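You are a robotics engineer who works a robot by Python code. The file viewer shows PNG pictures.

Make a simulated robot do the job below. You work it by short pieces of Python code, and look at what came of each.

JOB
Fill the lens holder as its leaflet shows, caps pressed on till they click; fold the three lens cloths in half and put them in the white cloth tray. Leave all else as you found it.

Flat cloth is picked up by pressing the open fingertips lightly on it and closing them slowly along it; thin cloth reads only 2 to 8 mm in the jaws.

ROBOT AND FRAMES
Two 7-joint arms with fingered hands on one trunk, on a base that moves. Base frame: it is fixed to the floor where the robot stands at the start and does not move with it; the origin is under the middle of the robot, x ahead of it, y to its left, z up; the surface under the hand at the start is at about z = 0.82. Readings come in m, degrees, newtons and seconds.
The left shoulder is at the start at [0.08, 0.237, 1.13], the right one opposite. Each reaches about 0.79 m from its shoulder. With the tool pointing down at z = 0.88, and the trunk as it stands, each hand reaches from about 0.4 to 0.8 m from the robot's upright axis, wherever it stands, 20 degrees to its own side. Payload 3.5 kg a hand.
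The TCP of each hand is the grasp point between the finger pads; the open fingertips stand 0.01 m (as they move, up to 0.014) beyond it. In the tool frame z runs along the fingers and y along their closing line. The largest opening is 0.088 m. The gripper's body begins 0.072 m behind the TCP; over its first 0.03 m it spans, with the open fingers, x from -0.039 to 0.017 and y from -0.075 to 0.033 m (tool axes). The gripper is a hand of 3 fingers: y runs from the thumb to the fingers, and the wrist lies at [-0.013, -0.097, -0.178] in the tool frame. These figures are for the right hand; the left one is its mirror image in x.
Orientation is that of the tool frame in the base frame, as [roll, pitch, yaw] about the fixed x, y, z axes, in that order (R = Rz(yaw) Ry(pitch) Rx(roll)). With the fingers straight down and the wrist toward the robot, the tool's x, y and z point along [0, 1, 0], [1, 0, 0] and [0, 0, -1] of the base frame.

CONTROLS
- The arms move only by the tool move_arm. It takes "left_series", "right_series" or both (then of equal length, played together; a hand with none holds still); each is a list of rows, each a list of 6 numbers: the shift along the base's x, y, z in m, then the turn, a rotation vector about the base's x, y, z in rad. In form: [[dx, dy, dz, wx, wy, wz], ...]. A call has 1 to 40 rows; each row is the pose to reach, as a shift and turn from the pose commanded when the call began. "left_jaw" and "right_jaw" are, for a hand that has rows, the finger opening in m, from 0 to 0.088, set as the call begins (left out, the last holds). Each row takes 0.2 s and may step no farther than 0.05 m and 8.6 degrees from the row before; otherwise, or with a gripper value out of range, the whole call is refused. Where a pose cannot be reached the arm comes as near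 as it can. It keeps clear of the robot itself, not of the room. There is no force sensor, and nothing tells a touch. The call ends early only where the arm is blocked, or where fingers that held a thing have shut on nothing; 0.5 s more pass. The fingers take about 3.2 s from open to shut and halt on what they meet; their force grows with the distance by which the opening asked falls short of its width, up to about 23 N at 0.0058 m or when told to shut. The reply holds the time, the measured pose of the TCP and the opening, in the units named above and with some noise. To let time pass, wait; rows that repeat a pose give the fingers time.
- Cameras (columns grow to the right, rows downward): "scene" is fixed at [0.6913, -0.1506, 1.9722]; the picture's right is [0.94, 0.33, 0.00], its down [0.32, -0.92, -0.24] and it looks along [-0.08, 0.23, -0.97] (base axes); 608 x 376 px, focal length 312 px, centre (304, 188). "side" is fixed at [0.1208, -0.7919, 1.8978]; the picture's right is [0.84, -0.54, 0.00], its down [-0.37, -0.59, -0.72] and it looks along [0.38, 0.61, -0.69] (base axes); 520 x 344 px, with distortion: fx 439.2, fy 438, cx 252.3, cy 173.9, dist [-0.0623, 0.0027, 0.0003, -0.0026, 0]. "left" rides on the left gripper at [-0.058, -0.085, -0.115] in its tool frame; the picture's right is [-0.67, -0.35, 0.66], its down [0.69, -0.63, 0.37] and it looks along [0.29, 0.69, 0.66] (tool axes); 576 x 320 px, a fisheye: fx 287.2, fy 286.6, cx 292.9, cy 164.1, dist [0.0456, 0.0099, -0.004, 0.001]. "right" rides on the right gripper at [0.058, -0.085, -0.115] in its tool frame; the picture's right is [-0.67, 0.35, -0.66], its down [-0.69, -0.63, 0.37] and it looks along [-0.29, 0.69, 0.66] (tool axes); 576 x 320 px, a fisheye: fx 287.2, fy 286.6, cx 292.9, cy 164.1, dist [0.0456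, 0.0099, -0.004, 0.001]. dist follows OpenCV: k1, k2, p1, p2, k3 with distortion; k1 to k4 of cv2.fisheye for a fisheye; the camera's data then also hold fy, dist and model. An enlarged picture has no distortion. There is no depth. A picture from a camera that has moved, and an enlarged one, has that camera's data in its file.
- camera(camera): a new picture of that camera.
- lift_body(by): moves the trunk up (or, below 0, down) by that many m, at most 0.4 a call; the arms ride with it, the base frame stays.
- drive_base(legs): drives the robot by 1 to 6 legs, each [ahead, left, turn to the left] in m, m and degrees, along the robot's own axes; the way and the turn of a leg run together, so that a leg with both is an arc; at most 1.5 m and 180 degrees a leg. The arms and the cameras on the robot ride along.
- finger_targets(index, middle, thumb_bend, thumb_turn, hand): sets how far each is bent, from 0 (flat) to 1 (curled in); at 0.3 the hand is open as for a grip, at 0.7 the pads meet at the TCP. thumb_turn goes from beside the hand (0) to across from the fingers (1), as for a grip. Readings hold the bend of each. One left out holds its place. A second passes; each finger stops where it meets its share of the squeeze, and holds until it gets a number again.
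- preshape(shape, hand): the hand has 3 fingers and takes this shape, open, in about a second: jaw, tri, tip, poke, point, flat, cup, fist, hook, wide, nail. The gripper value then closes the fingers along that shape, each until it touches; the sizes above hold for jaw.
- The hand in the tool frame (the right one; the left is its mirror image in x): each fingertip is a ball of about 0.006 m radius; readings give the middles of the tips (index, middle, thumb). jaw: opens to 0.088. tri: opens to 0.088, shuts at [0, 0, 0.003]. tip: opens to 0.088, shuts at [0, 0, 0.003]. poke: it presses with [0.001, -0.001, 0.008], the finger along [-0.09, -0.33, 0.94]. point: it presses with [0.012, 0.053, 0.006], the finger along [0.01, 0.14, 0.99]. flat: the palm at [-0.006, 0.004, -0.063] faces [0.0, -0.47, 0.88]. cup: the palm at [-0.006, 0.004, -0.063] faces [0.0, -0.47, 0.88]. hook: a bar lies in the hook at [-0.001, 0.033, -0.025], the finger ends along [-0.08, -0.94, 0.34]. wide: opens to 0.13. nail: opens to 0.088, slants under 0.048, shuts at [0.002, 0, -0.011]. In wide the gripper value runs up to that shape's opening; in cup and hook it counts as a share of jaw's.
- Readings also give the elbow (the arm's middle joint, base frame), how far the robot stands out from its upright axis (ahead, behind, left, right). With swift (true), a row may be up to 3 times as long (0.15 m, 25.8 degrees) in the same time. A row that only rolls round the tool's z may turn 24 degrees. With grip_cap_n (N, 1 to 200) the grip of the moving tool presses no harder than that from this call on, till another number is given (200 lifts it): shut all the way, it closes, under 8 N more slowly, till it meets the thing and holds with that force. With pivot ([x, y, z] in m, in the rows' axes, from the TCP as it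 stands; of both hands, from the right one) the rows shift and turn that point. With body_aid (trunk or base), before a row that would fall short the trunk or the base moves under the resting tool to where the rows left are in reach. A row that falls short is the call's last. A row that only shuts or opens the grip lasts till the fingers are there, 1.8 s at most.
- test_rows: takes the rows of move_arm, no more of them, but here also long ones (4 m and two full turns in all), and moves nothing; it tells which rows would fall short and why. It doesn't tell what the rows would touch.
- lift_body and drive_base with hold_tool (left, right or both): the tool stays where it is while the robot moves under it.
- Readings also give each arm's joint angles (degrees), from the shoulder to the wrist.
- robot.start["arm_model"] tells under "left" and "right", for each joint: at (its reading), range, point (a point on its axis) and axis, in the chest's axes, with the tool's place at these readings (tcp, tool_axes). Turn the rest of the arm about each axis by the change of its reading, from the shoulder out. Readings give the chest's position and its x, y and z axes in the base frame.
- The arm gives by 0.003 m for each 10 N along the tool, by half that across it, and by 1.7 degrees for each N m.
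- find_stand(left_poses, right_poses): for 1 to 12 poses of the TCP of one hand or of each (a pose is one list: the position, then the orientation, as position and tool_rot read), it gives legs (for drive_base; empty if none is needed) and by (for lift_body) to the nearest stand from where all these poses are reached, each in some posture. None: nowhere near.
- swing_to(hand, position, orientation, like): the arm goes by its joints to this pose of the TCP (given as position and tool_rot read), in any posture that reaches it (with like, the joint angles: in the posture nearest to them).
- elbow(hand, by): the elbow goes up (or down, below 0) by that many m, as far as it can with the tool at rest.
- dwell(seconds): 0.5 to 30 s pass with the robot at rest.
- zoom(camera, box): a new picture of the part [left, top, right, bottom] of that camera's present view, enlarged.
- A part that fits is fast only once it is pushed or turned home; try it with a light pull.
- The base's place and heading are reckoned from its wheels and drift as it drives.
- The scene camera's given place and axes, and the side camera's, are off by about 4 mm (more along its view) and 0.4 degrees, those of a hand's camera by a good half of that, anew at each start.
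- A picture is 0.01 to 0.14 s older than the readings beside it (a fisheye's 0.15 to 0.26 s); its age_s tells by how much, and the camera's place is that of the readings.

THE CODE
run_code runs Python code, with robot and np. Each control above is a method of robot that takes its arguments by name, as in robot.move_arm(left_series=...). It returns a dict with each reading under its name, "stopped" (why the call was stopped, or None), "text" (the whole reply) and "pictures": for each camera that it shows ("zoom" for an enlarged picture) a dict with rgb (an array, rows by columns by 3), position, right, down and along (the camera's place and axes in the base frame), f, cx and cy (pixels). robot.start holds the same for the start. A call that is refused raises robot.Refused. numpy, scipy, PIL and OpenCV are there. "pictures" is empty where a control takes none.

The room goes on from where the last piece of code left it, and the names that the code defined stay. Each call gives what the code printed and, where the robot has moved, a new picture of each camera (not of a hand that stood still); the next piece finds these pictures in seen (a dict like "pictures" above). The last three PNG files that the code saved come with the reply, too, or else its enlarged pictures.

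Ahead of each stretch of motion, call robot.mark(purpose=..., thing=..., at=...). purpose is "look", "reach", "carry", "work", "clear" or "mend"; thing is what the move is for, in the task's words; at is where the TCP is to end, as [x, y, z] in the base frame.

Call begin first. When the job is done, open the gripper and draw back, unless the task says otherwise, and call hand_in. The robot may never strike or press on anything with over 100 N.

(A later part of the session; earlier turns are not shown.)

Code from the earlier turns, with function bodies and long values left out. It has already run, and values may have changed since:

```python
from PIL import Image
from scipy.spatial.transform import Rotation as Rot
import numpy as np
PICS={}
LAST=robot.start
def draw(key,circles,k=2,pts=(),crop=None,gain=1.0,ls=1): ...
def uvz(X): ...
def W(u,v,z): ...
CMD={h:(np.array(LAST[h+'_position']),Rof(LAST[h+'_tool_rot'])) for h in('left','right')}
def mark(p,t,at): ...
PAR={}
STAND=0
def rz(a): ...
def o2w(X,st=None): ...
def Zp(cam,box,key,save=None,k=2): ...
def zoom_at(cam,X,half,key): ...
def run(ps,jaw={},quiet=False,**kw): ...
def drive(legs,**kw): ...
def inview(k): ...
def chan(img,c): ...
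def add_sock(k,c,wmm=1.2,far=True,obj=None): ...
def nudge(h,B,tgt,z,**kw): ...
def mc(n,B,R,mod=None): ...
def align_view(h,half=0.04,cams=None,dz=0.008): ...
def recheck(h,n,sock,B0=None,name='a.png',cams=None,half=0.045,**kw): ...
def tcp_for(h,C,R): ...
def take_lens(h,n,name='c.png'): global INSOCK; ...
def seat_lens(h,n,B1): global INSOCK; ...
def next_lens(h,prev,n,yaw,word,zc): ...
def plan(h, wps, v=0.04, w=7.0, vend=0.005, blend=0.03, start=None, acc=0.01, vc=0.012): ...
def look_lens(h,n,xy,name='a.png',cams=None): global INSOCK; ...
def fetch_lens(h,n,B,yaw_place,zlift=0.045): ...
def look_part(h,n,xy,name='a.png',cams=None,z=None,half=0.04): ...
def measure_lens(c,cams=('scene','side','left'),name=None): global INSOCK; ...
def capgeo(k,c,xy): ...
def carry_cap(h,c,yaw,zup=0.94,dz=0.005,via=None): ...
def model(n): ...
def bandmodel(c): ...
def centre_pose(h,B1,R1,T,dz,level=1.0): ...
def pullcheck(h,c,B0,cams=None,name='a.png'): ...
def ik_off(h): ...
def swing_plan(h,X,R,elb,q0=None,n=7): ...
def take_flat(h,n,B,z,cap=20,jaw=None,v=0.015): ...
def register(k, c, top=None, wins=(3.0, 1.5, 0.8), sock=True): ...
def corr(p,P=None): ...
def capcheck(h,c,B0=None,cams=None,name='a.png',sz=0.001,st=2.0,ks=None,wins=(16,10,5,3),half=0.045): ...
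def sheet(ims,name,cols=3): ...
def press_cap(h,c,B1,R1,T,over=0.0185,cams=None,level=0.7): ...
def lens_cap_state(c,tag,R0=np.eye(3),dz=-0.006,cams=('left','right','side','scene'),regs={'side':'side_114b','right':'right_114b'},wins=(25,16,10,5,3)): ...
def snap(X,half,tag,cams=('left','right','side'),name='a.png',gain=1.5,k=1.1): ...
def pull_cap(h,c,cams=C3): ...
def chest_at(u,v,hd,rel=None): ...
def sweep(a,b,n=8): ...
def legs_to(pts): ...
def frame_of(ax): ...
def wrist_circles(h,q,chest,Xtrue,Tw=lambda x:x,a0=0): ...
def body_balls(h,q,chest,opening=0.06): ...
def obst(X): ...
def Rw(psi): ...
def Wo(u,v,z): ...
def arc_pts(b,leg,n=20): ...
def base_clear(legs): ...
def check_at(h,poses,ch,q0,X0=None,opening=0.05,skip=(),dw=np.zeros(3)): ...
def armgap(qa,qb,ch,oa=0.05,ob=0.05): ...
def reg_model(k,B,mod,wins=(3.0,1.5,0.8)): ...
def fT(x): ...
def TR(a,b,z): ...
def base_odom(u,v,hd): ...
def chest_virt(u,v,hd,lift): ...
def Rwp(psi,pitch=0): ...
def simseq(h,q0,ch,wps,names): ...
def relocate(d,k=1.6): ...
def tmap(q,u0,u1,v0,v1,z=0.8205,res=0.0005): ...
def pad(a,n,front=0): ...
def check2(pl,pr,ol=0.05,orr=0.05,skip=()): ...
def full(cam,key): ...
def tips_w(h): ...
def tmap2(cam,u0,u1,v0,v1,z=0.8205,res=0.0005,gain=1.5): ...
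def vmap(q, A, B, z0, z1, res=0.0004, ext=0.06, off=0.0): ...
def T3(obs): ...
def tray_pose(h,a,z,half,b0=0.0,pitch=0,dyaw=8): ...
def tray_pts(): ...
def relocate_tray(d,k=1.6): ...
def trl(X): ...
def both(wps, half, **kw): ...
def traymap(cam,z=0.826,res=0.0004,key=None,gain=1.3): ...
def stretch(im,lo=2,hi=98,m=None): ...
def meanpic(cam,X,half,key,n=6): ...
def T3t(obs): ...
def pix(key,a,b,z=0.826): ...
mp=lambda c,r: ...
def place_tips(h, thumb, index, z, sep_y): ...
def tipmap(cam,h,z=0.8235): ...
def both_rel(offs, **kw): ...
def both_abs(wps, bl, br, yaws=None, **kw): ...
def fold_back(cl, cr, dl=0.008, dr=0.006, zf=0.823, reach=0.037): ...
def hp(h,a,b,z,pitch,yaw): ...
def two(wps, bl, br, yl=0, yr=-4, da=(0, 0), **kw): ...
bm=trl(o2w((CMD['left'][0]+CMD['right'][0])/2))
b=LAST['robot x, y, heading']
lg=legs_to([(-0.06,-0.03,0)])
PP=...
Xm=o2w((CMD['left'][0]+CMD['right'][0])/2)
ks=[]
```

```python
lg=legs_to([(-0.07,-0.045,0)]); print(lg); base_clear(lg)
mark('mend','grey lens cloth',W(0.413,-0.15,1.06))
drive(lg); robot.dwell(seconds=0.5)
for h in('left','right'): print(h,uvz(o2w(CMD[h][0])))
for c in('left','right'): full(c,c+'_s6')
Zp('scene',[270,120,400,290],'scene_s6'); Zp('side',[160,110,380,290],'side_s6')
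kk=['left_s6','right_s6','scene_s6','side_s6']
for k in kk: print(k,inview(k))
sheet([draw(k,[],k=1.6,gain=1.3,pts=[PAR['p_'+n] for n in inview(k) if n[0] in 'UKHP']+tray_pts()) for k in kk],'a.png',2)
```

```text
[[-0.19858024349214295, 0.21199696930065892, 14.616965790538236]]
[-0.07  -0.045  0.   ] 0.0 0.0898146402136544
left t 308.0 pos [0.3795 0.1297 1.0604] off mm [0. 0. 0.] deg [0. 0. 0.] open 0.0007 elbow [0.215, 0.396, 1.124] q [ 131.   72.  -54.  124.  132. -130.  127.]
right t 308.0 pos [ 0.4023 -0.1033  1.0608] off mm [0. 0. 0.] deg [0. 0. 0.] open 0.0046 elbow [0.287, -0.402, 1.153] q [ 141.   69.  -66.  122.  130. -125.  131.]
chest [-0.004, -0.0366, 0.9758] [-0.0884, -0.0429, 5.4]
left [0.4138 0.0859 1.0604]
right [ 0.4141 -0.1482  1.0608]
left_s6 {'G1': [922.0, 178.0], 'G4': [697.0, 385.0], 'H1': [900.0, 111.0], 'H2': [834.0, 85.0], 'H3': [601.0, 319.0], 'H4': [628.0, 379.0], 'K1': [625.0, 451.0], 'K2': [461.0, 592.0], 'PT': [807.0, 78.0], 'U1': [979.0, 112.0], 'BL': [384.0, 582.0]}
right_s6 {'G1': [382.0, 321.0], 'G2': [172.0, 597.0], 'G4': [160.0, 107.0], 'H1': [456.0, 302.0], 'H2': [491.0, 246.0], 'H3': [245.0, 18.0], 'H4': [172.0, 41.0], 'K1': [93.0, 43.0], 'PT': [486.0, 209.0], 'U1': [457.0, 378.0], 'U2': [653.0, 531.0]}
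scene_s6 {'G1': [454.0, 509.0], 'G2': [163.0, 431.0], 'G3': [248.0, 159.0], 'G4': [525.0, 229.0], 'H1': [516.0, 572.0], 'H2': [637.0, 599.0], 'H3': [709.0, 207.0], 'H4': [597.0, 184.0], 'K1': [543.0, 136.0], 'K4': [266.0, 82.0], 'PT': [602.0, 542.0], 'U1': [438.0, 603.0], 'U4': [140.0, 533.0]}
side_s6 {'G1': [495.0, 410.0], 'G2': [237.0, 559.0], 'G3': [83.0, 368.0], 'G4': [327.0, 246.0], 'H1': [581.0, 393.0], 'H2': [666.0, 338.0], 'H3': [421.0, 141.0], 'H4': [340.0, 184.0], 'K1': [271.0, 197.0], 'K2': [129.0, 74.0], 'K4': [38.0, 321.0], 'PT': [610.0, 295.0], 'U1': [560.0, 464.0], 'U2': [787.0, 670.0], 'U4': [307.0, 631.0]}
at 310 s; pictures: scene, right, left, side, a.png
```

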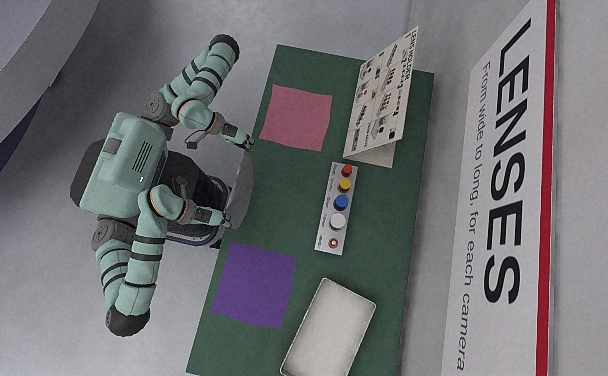

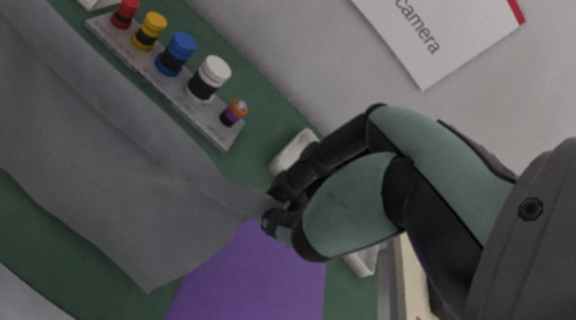

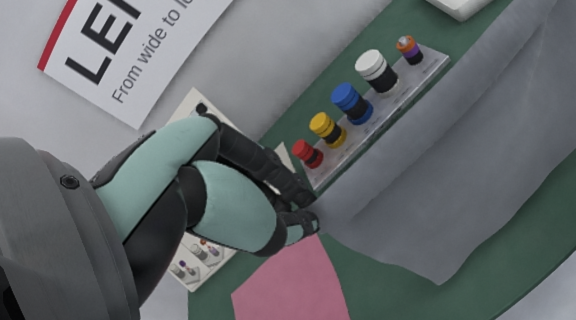

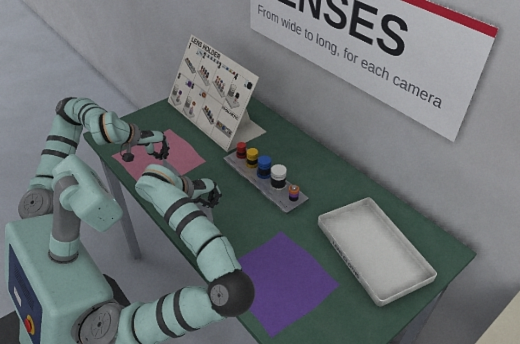

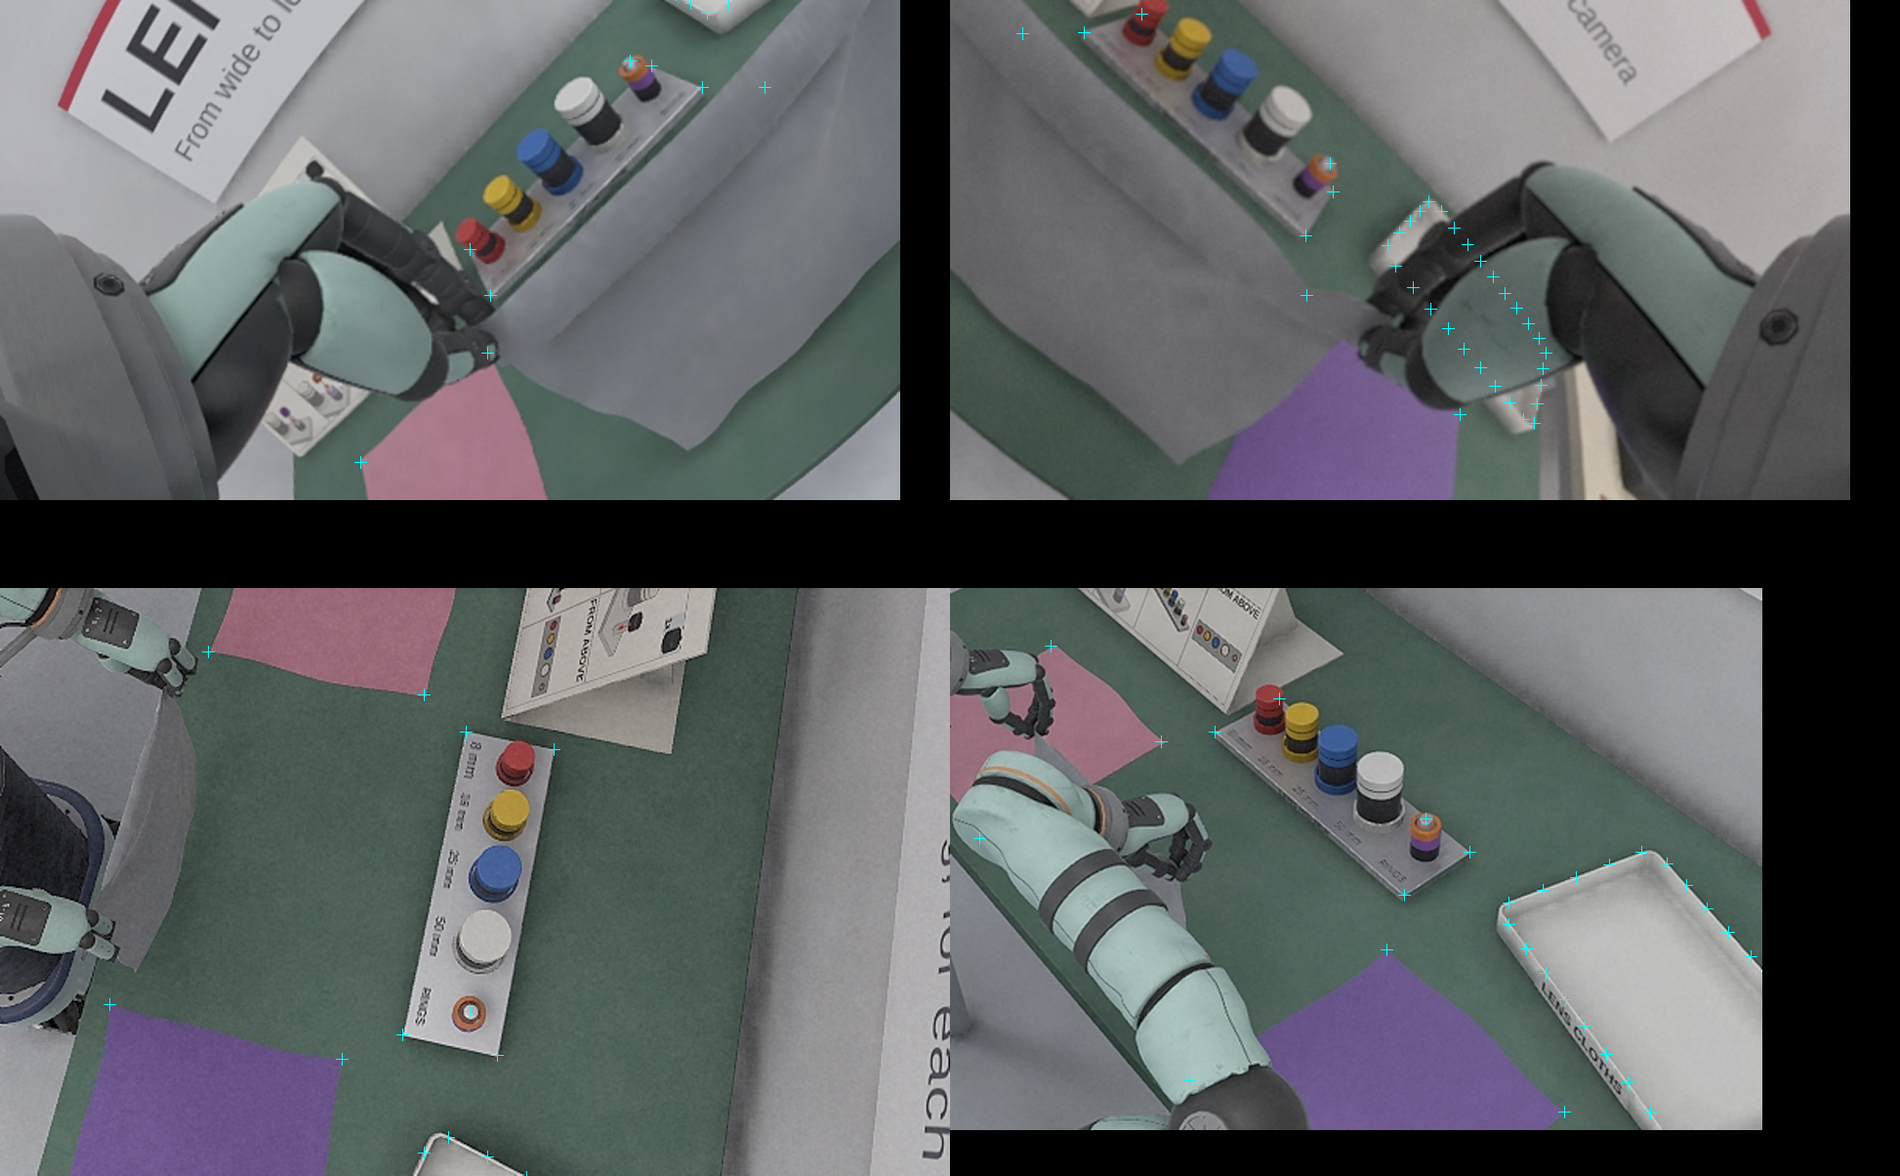

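```python
def bothw(wps,**kw):
    # wps: (u,v,z,pitch,yaw) of the middle between the hands in the table frame; both hands keep their distance
    Xm=(CMD['left'][0]+CMD['right'][0])/2; d0=(CMD['left'][0]-CMD['right'][0])/2; a0=np.arctan2(-d0[0],d0[1])
    zt=(CMD['left'][1][:,2]+CMD['right'][1][:,2])/2; zt=rz(-a0)@zt; p0=np.arctan2(zt[0],-zt[2])
    ry=lambda p: Rot.from_rotvec([0,-p,0]).as_matrix()
    F0=rz(a0)@ry(p0); W_=[(Wo(w[0],w[1],w[2]),rz(np.radians(w[4]+7.05)-PAR['stand_%d'%STAND][2])@ry(np.radians(w[3]))) for w in wps]
    pm=plan('left',W_,start=(Xm,F0),**kw); out={}
    for h,s in(('left',1),('right',-1)):
        Rl=F0.T@CMD[h][1]; dl=F0.T@d0*s; out[h]=[(X+F@dl,F@Rl) for X,F in pm]
    return out
PP=bothw([(0.414,-0.031,1.028,8,0),(0.47,-0.031,0.975,5,0),(0.575,-0.031,0.87,0,0),(0.615,-0.031,0.845,0,0)],v=0.024,vend=0.006,blend=0.03,vc=0.02)
print(len(PP['left'])); check2(PP['left'],PP['right'],0.0,0.0)
for h in PP: print(uvz(o2w(PP[h][-1][0])),np.round(Rot.from_matrix(PP[h][-1][1]).as_euler('xyz',degrees=True),1))
```

```text
16
left end [  94.   51.  -51.   91.   86. -103.   88.] {}
right end [104.  51. -65.  90.  88. -98.  96.] {}
max j4 127.0 125.0 max j7 127.0 132.0 gap (0.061, 'cam', 'cam', 0)
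every row is in reach
[0.615  0.0861 0.8448] [-179.8   -0.    95.6]
[ 0.615  -0.1481  0.8452] [179.8  -0.   91.6]
at 310 s; pictures: scene, side
```

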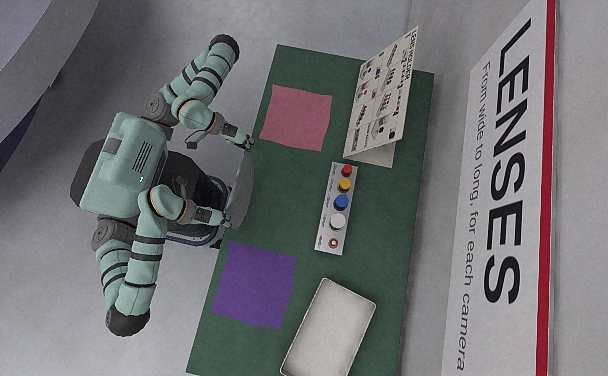

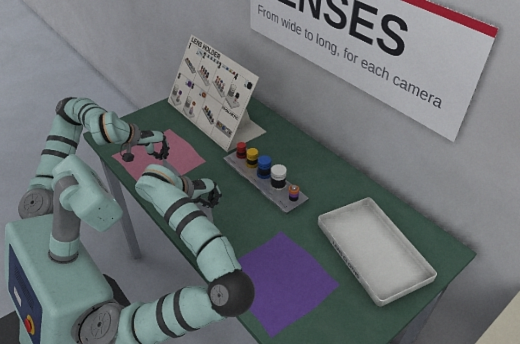

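```python
mark('mend','grey lens cloth',o2w(PP['right'][-1][0]))
run({h:PP[h]+[PP[h][-1]] for h in PP})
def tm4(u0,u1,v0,v1,sb,db,name='c.png',res=0.0004,z=0.8205):
    ims=[]
    for cam in('scene','side','left','right'):
        if cam in('left','right'): q=full(cam,'tm_'+cam)
        else:
            zoom_at(cam,W((u0+u1)/2,(v0+v1)/2,z),max(u1-u0,v1-v0)*0.62,'tm_'+cam); q=corr(PICS['tm_'+cam])
        im=tmap(q,u0,u1,v0,v1,z,res); ims.append((255*(im/255.)**(1/1.3)).astype(np.uint8))
    im=Image.fromarray(np.vstack([np.hstack(ims[:2]),np.hstack(ims[2:])])); print(im.size); im.thumbnail((1900,1900),Image.LANCZOS); im.save(name)
tm4(0.37,0.69,-0.21,0.15,0,0)
```

```text
left t 313.3 pos [0.5806 0.1485 0.8447] off mm [ 0.8 -0.7 -0.1] deg [-0.  -0.1 -0. ] open 0.001 elbow [0.292, 0.357, 0.952] q [  94.   51.  -51.   92.   86. -103.   89.]
right t 313.3 pos [ 0.6033 -0.085   0.8446] off mm [ 1.  -1.2 -0.6] deg [-0.2  0.  -0.2] open 0.0046 elbow [0.367, -0.352, 0.99] q [104.  51. -65.  90.  88. -99.  97.]
chest [-0.0018, -0.0371, 0.9755] [-0.0882, -0.0431, 5.4]
(1800, 1600)
at 313 s; pictures: scene, right, left, side, c.png
```

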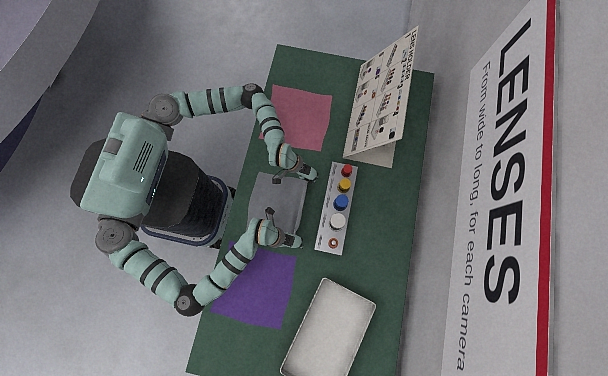

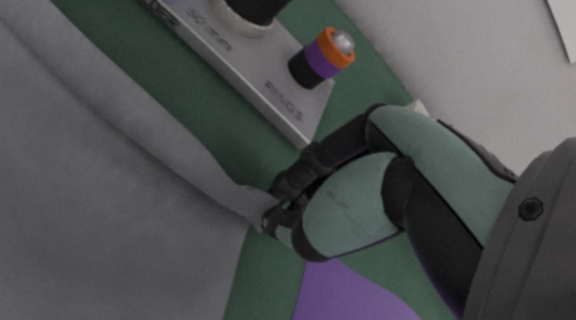

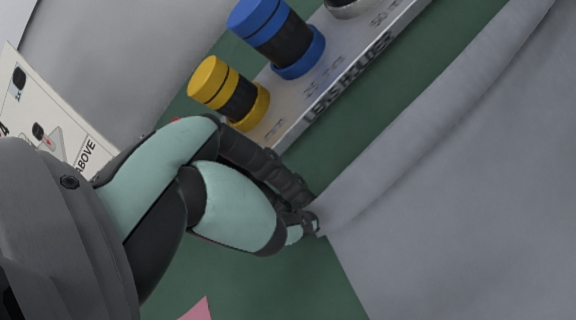

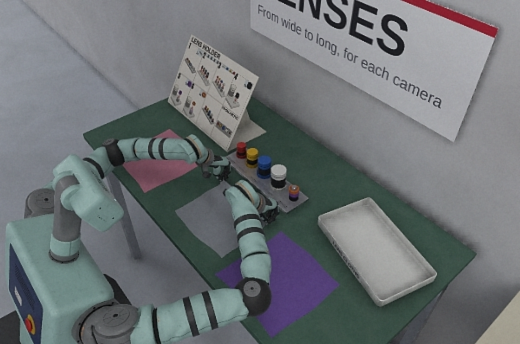

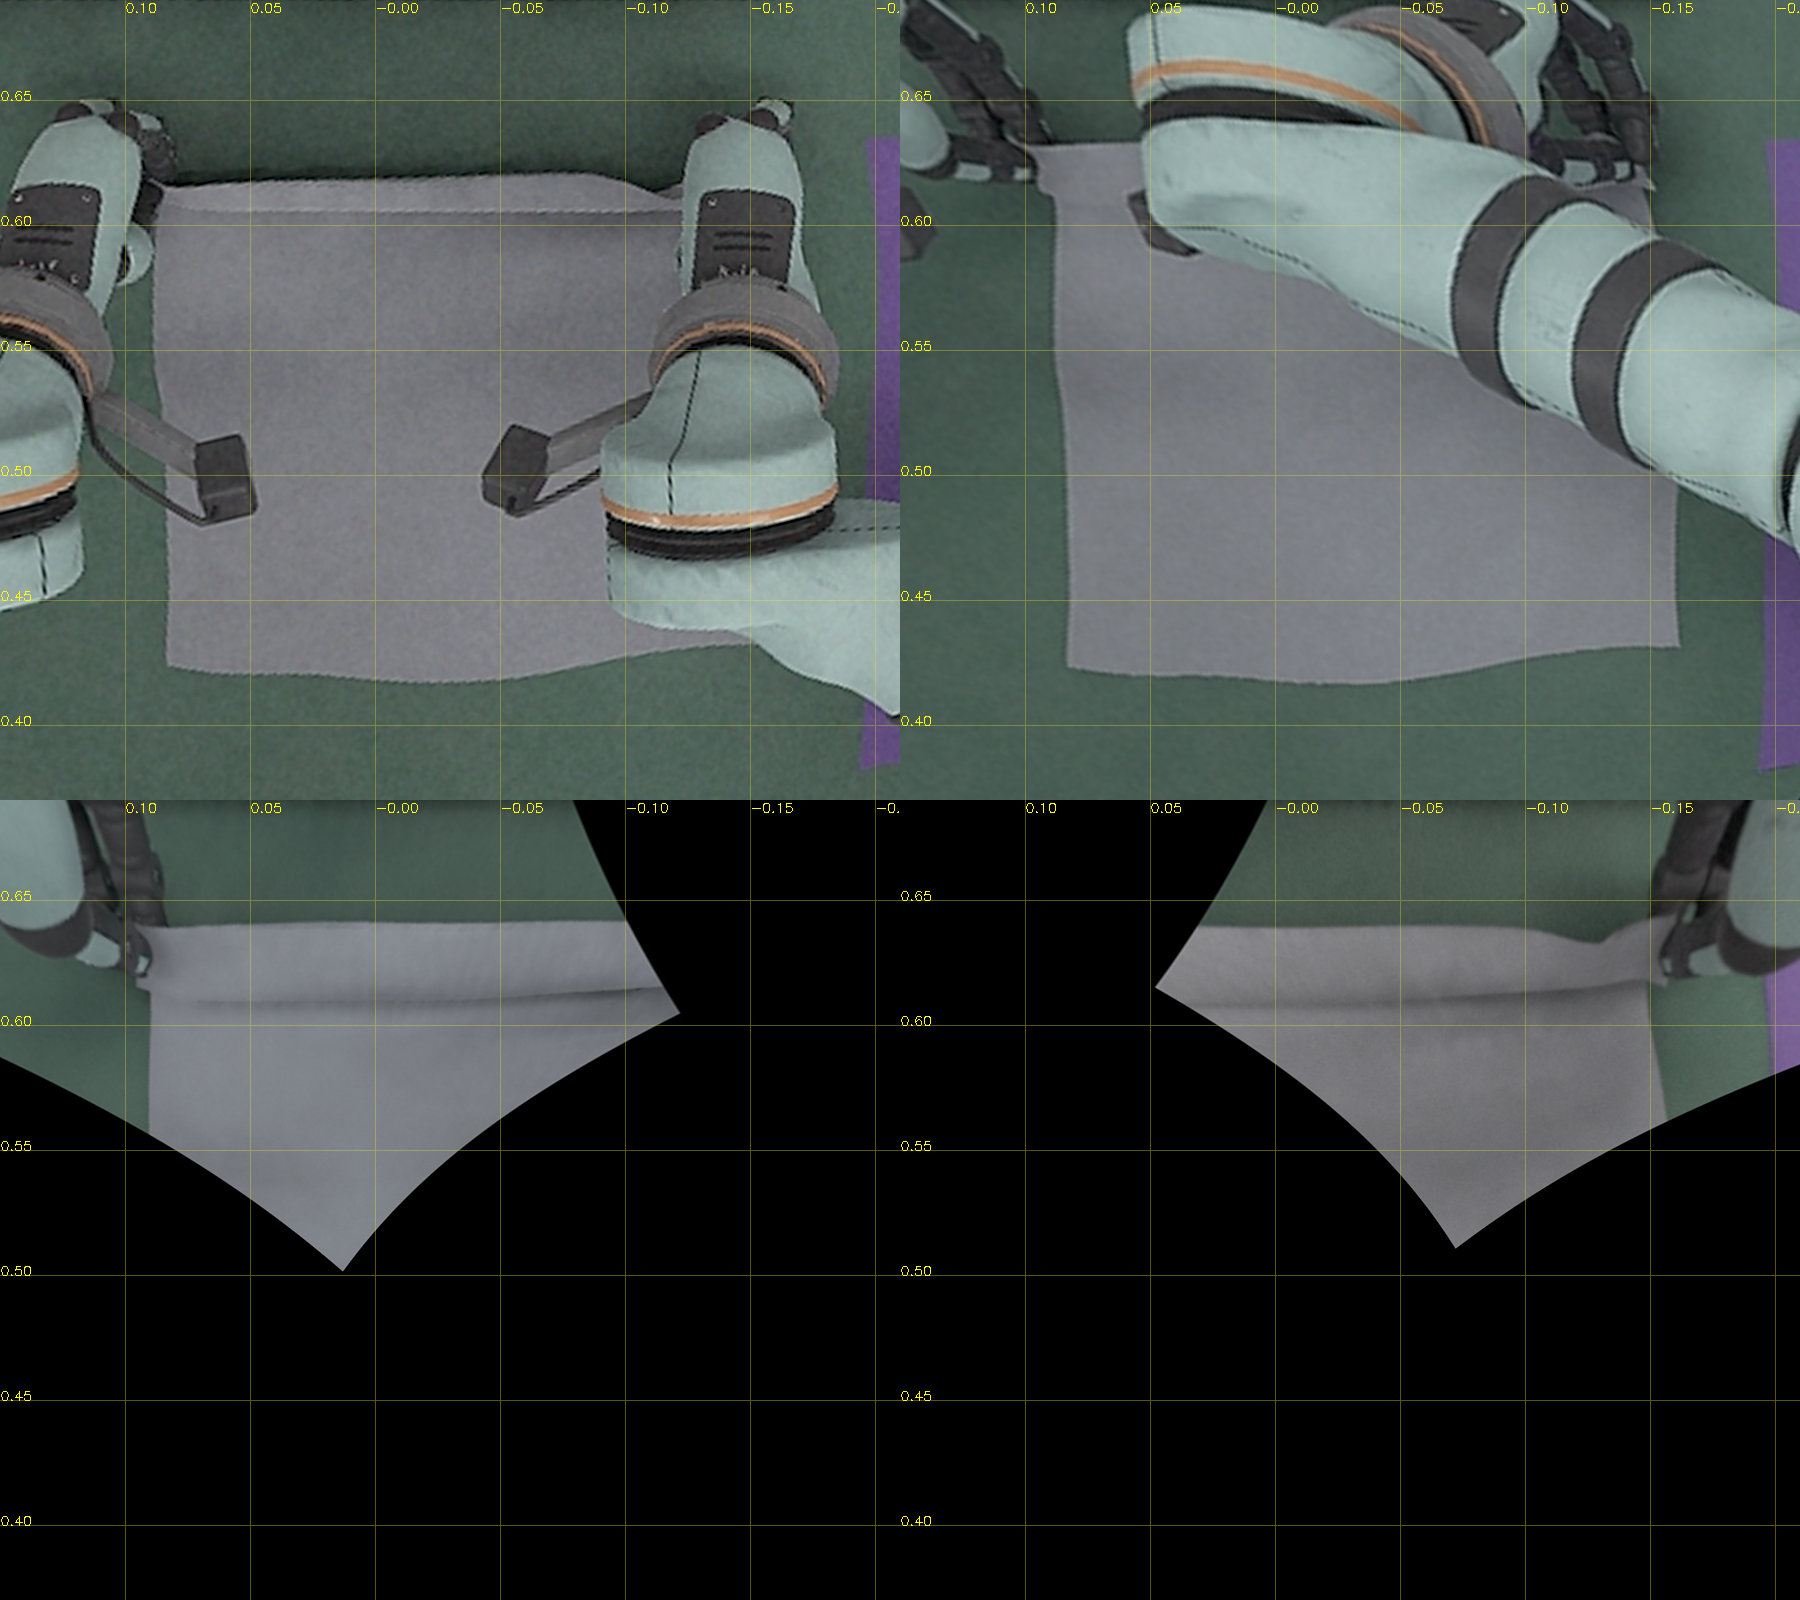

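```python
mark('clear','grey lens cloth',W(0.552,-0.14,0.87))
run({h:[CMD[h]]*3 for h in('left','right')},{'left':0.041,'right':0.041})
PP={}
for h,v,yw in(('left',0.070,-4),('right',-0.143,4)):
    X=uvz(o2w(CMD[h][0]))
    PP[h]=plan(h,[(Wo(X[0],X[1],0.882),None),(Wo(0.552,v,0.872),Rwp(yw))],v=0.025,vend=0.006,blend=0.02,vc=0.015)
check2(PP['left'],PP['right'],0.041,0.041)
run({h:PP[h]+[PP[h][-1]] for h in PP})
tm4(0.39,0.71,-0.21,0.15,0,0)
```

```text
left t 314.8 pos [0.5808 0.1484 0.844 ] off mm [ 1.  -0.8 -0.8] deg [-0.  -0.1 -0. ] open 0.0399 elbow [0.292, 0.357, 0.952] q [  94.   51.  -51.   92.   85. -103.   89.]
right t 314.8 pos [ 0.6033 -0.085   0.8447] off mm [ 1.  -1.2 -0.5] deg [-0.2  0.  -0.2] open 0.0395 elbow [0.367, -0.352, 0.99] q [104.  51. -65.  90.  88. -99.  97.]
chest [-0.0018, -0.0371, 0.9755] [-0.0882, -0.0431, 5.4]
left end [  97.   56.  -51.  107.   95. -110.   98.] {}
right end [ 105.   58.  -63.  106.   95. -102.   99.] {}
max j4 107.0 106.0 max j7 98.0 99.0 gap (0.061, 'cam', 'cam', 3)
every row is in reach
left t 317.0 pos [0.5198 0.1263 0.8714] off mm [ 1.2 -0.9 -0.6] deg [-0.1 -0.  -0. ] open 0.0399 elbow [0.28, 0.376, 0.972] q [  97.   56.  -51.  107.   94. -110.   98.]
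right t 317.0 pos [ 0.5401 -0.0855  0.8716] off mm [ 1.  -0.7 -0.4] deg [ 0.1  0.1 -0.1] open 0.0395 elbow [0.354, -0.385, 1.007] q [ 105.   58.  -63.  106.   94. -102.   99.]
chest [-0.002, -0.0372, 0.9755] [-0.0882, -0.0431, 5.4]
(1800, 1600)
at 317 s; pictures: scene, right, left, side, c.png
```

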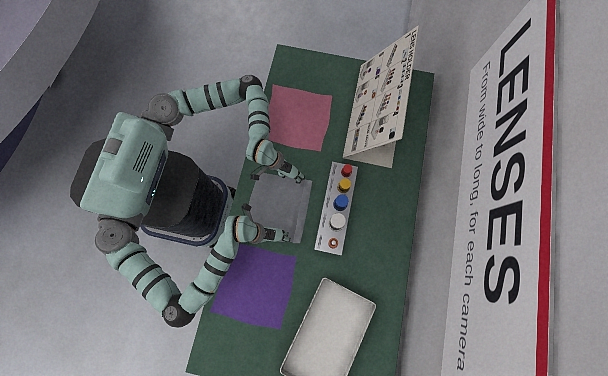

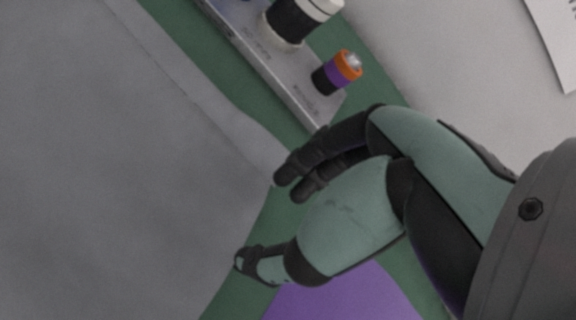

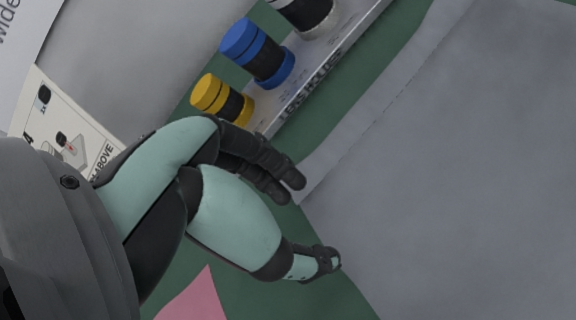

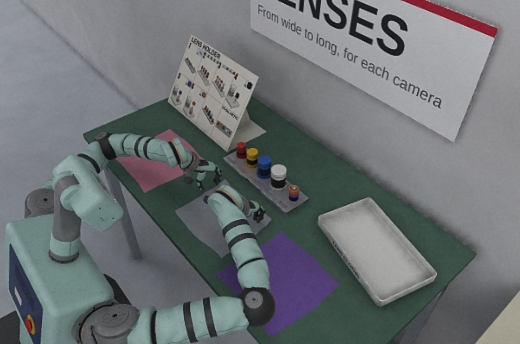

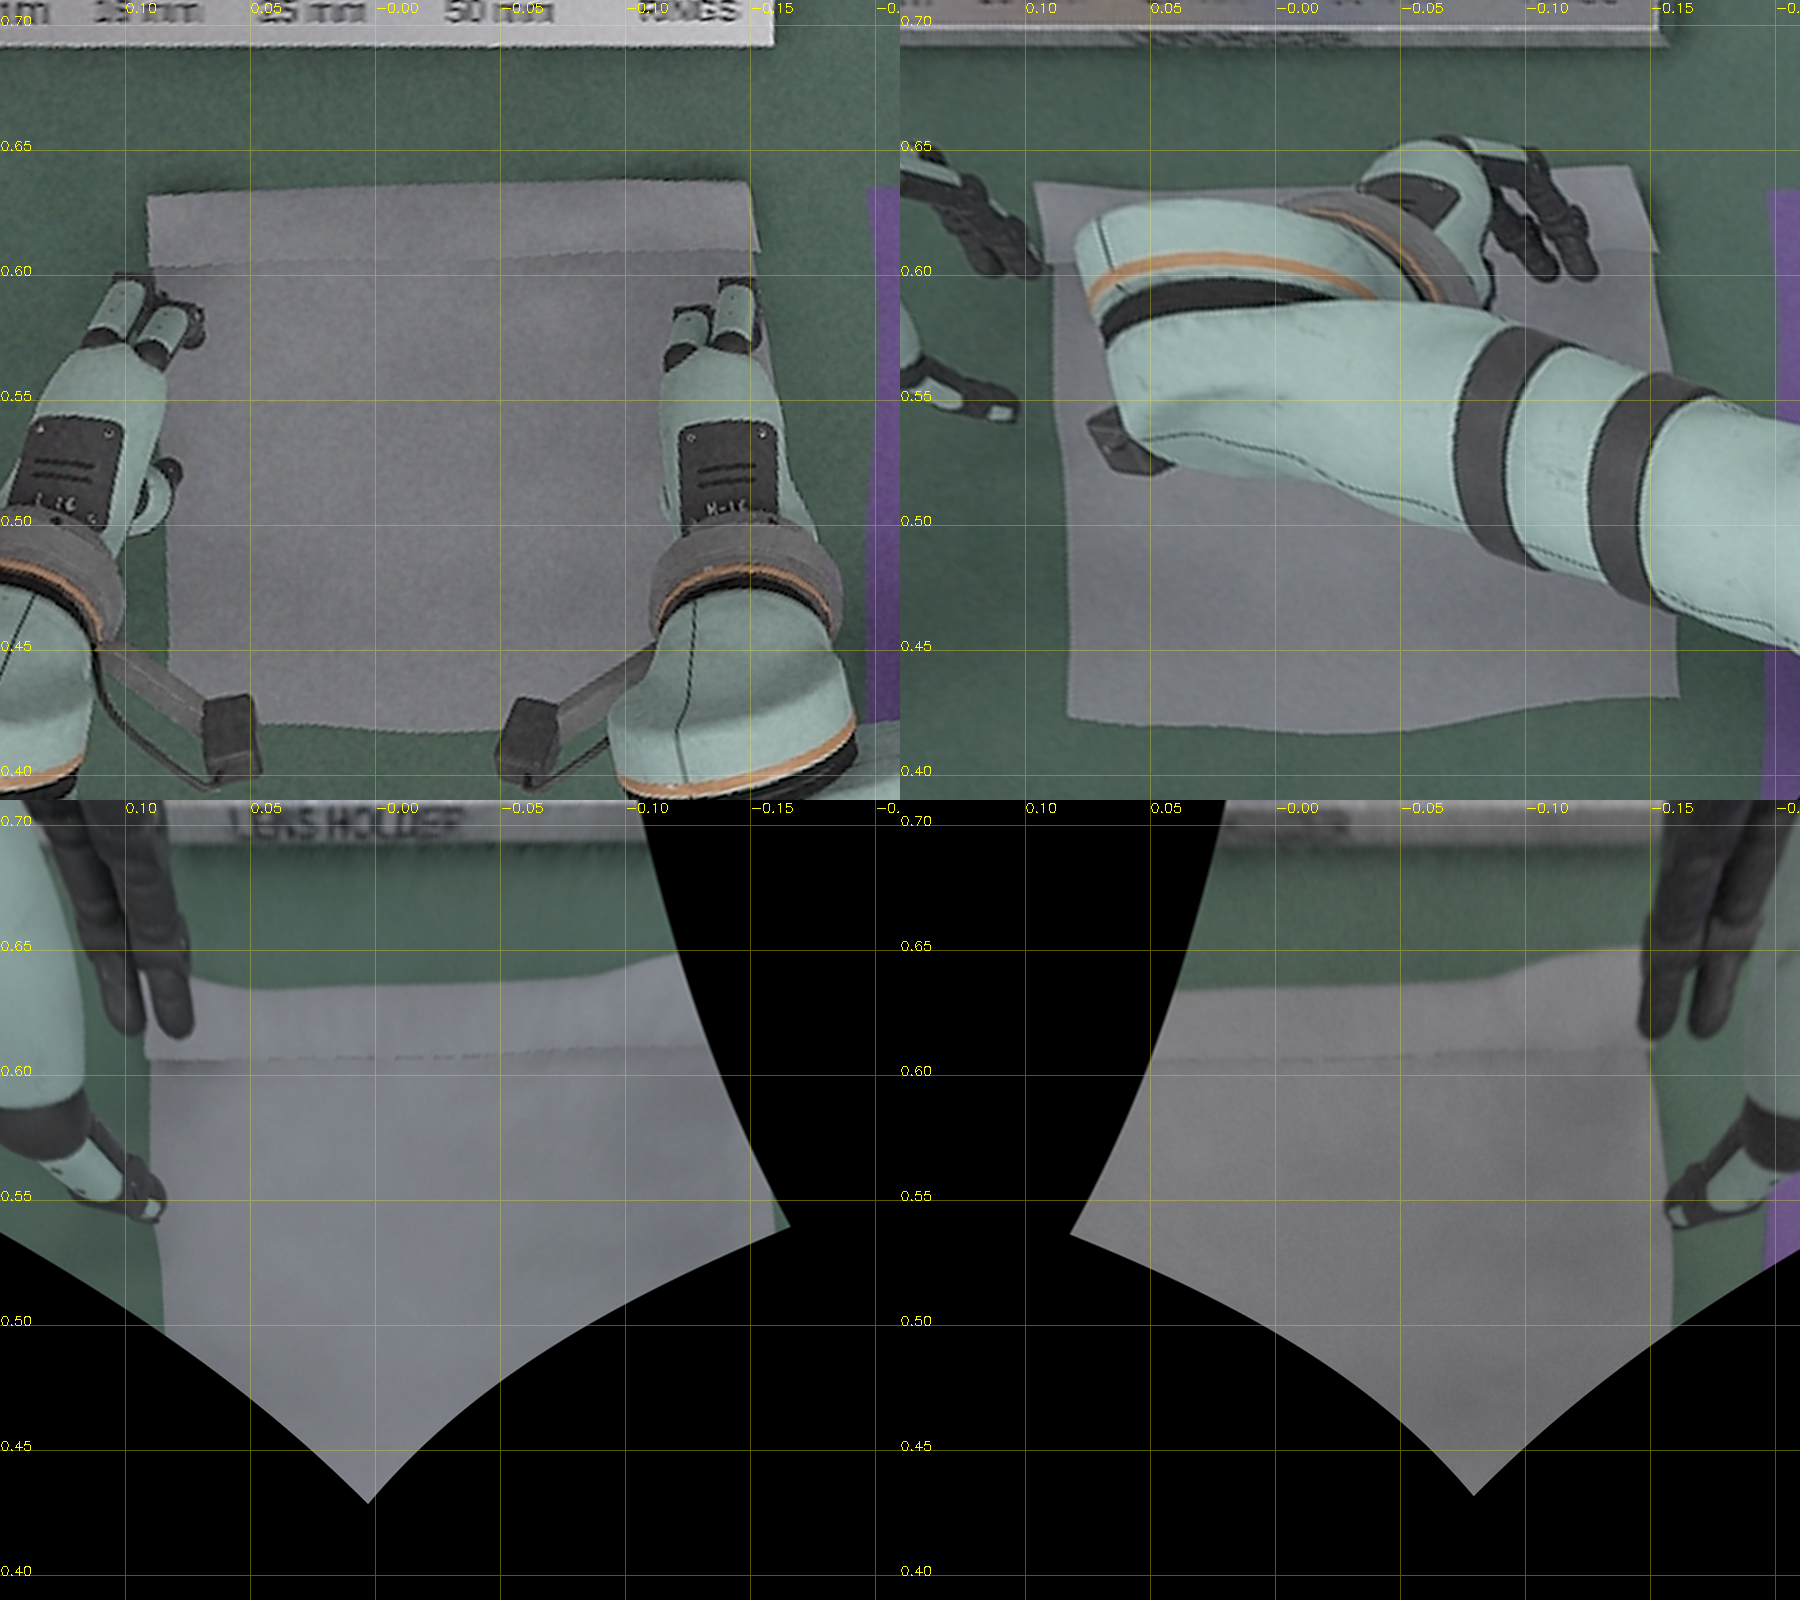

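```python
PP={}
for h,u,v,yw in(('left',0.5455,0.070,-4),('right',0.5535,-0.142,4)):
    PP[h]=plan(h,[(Wo(u,v,0.845),Rwp(yw)),(Wo(u,v,0.828),None)],v=0.015,vend=0.003,blend=0.01,vc=0.012)
mark('reach','grey lens cloth',W(0.5535,-0.142,0.828))
run({h:PP[h]+[PP[h][-1]] for h in PP})
for h in PP: print(h,[np.round(uvz(t),4) for t in tips_w(h)])
run({h:[CMD[h]] for h in PP},{'left':0.014,'right':0.014},grip_cap_n=8)
robot.dwell(seconds=0.5)
def look4(tag='p',hf=0.045):
    ks=[]
    for cam,h,f in(('left','left',1),('right','right',1),('side','left',1.3),('left','right',1.3),('right','left',1.3),('scene',None,3)):
        X=o2w(CMD[h][0]) if h else o2w((CMD['left'][0]+CMD['right'][0])/2); kk=tag+'%d'%len(ks)
        if zoom_at(cam,X,hf*f,kk) is not None: ks.append(kk)
    sheet([draw(k,[],gain=1.4,k=1.0) for k in ks],'a.png',3)
look4(); tm4(0.39,0.71,-0.21,0.15,0,0)
```

```text
left t 318.5 pos [0.5127 0.1255 0.8307] off mm [ 0.5 -1.1  2.7] deg [ 0. -0. -0.] open 0.0406 elbow [0.275, 0.38, 0.949] q [  92.   56.  -53.  109.   88. -106.   99.]
right t 318.5 pos [ 0.5408 -0.0848  0.8301] off mm [ 0.3 -1.1  2.1] deg [ 0.1 -0.1 -0.1] open 0.0409 elbow [0.355, -0.386, 0.982] q [100.  57. -64. 107.  88. -98.  99.]
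chest [-0.004, -0.0374, 0.976] [-0.0882, -0.0431, 5.4]
left [array([0.5731, 0.0616, 0.8281]), array([0.5736, 0.0772, 0.8275]), array([0.5191, 0.0705, 0.8276])]
right [array([ 0.5796, -0.136 ,  0.8255]), array([ 0.5805, -0.1512,  0.8277]), array([ 0.5272, -0.1449,  0.8268])]
left t 319.8 pos [0.5124 0.1255 0.8303] off mm [ 0.2 -1.1  2.3] deg [-0.1  0.1 -0. ] open 0.021 elbow [0.276, 0.381, 0.949] q [  92.   56.  -53.  110.   88. -106.   99.]
right t 319.8 pos [ 0.5415 -0.0847  0.8291] off mm [ 1.  -1.   1.1] deg [ 0.1 -0.2 -0.1] open 0.0154 elbow [0.355, -0.386, 0.982] q [100.  57. -64. 107.  87. -98.  99.]
chest [-0.0035, -0.0374, 0.9757] [-0.0882, -0.043, 5.4]
(1800, 1600)
at 321 s; pictures: scene, right, left, side, a.png, c.png
```

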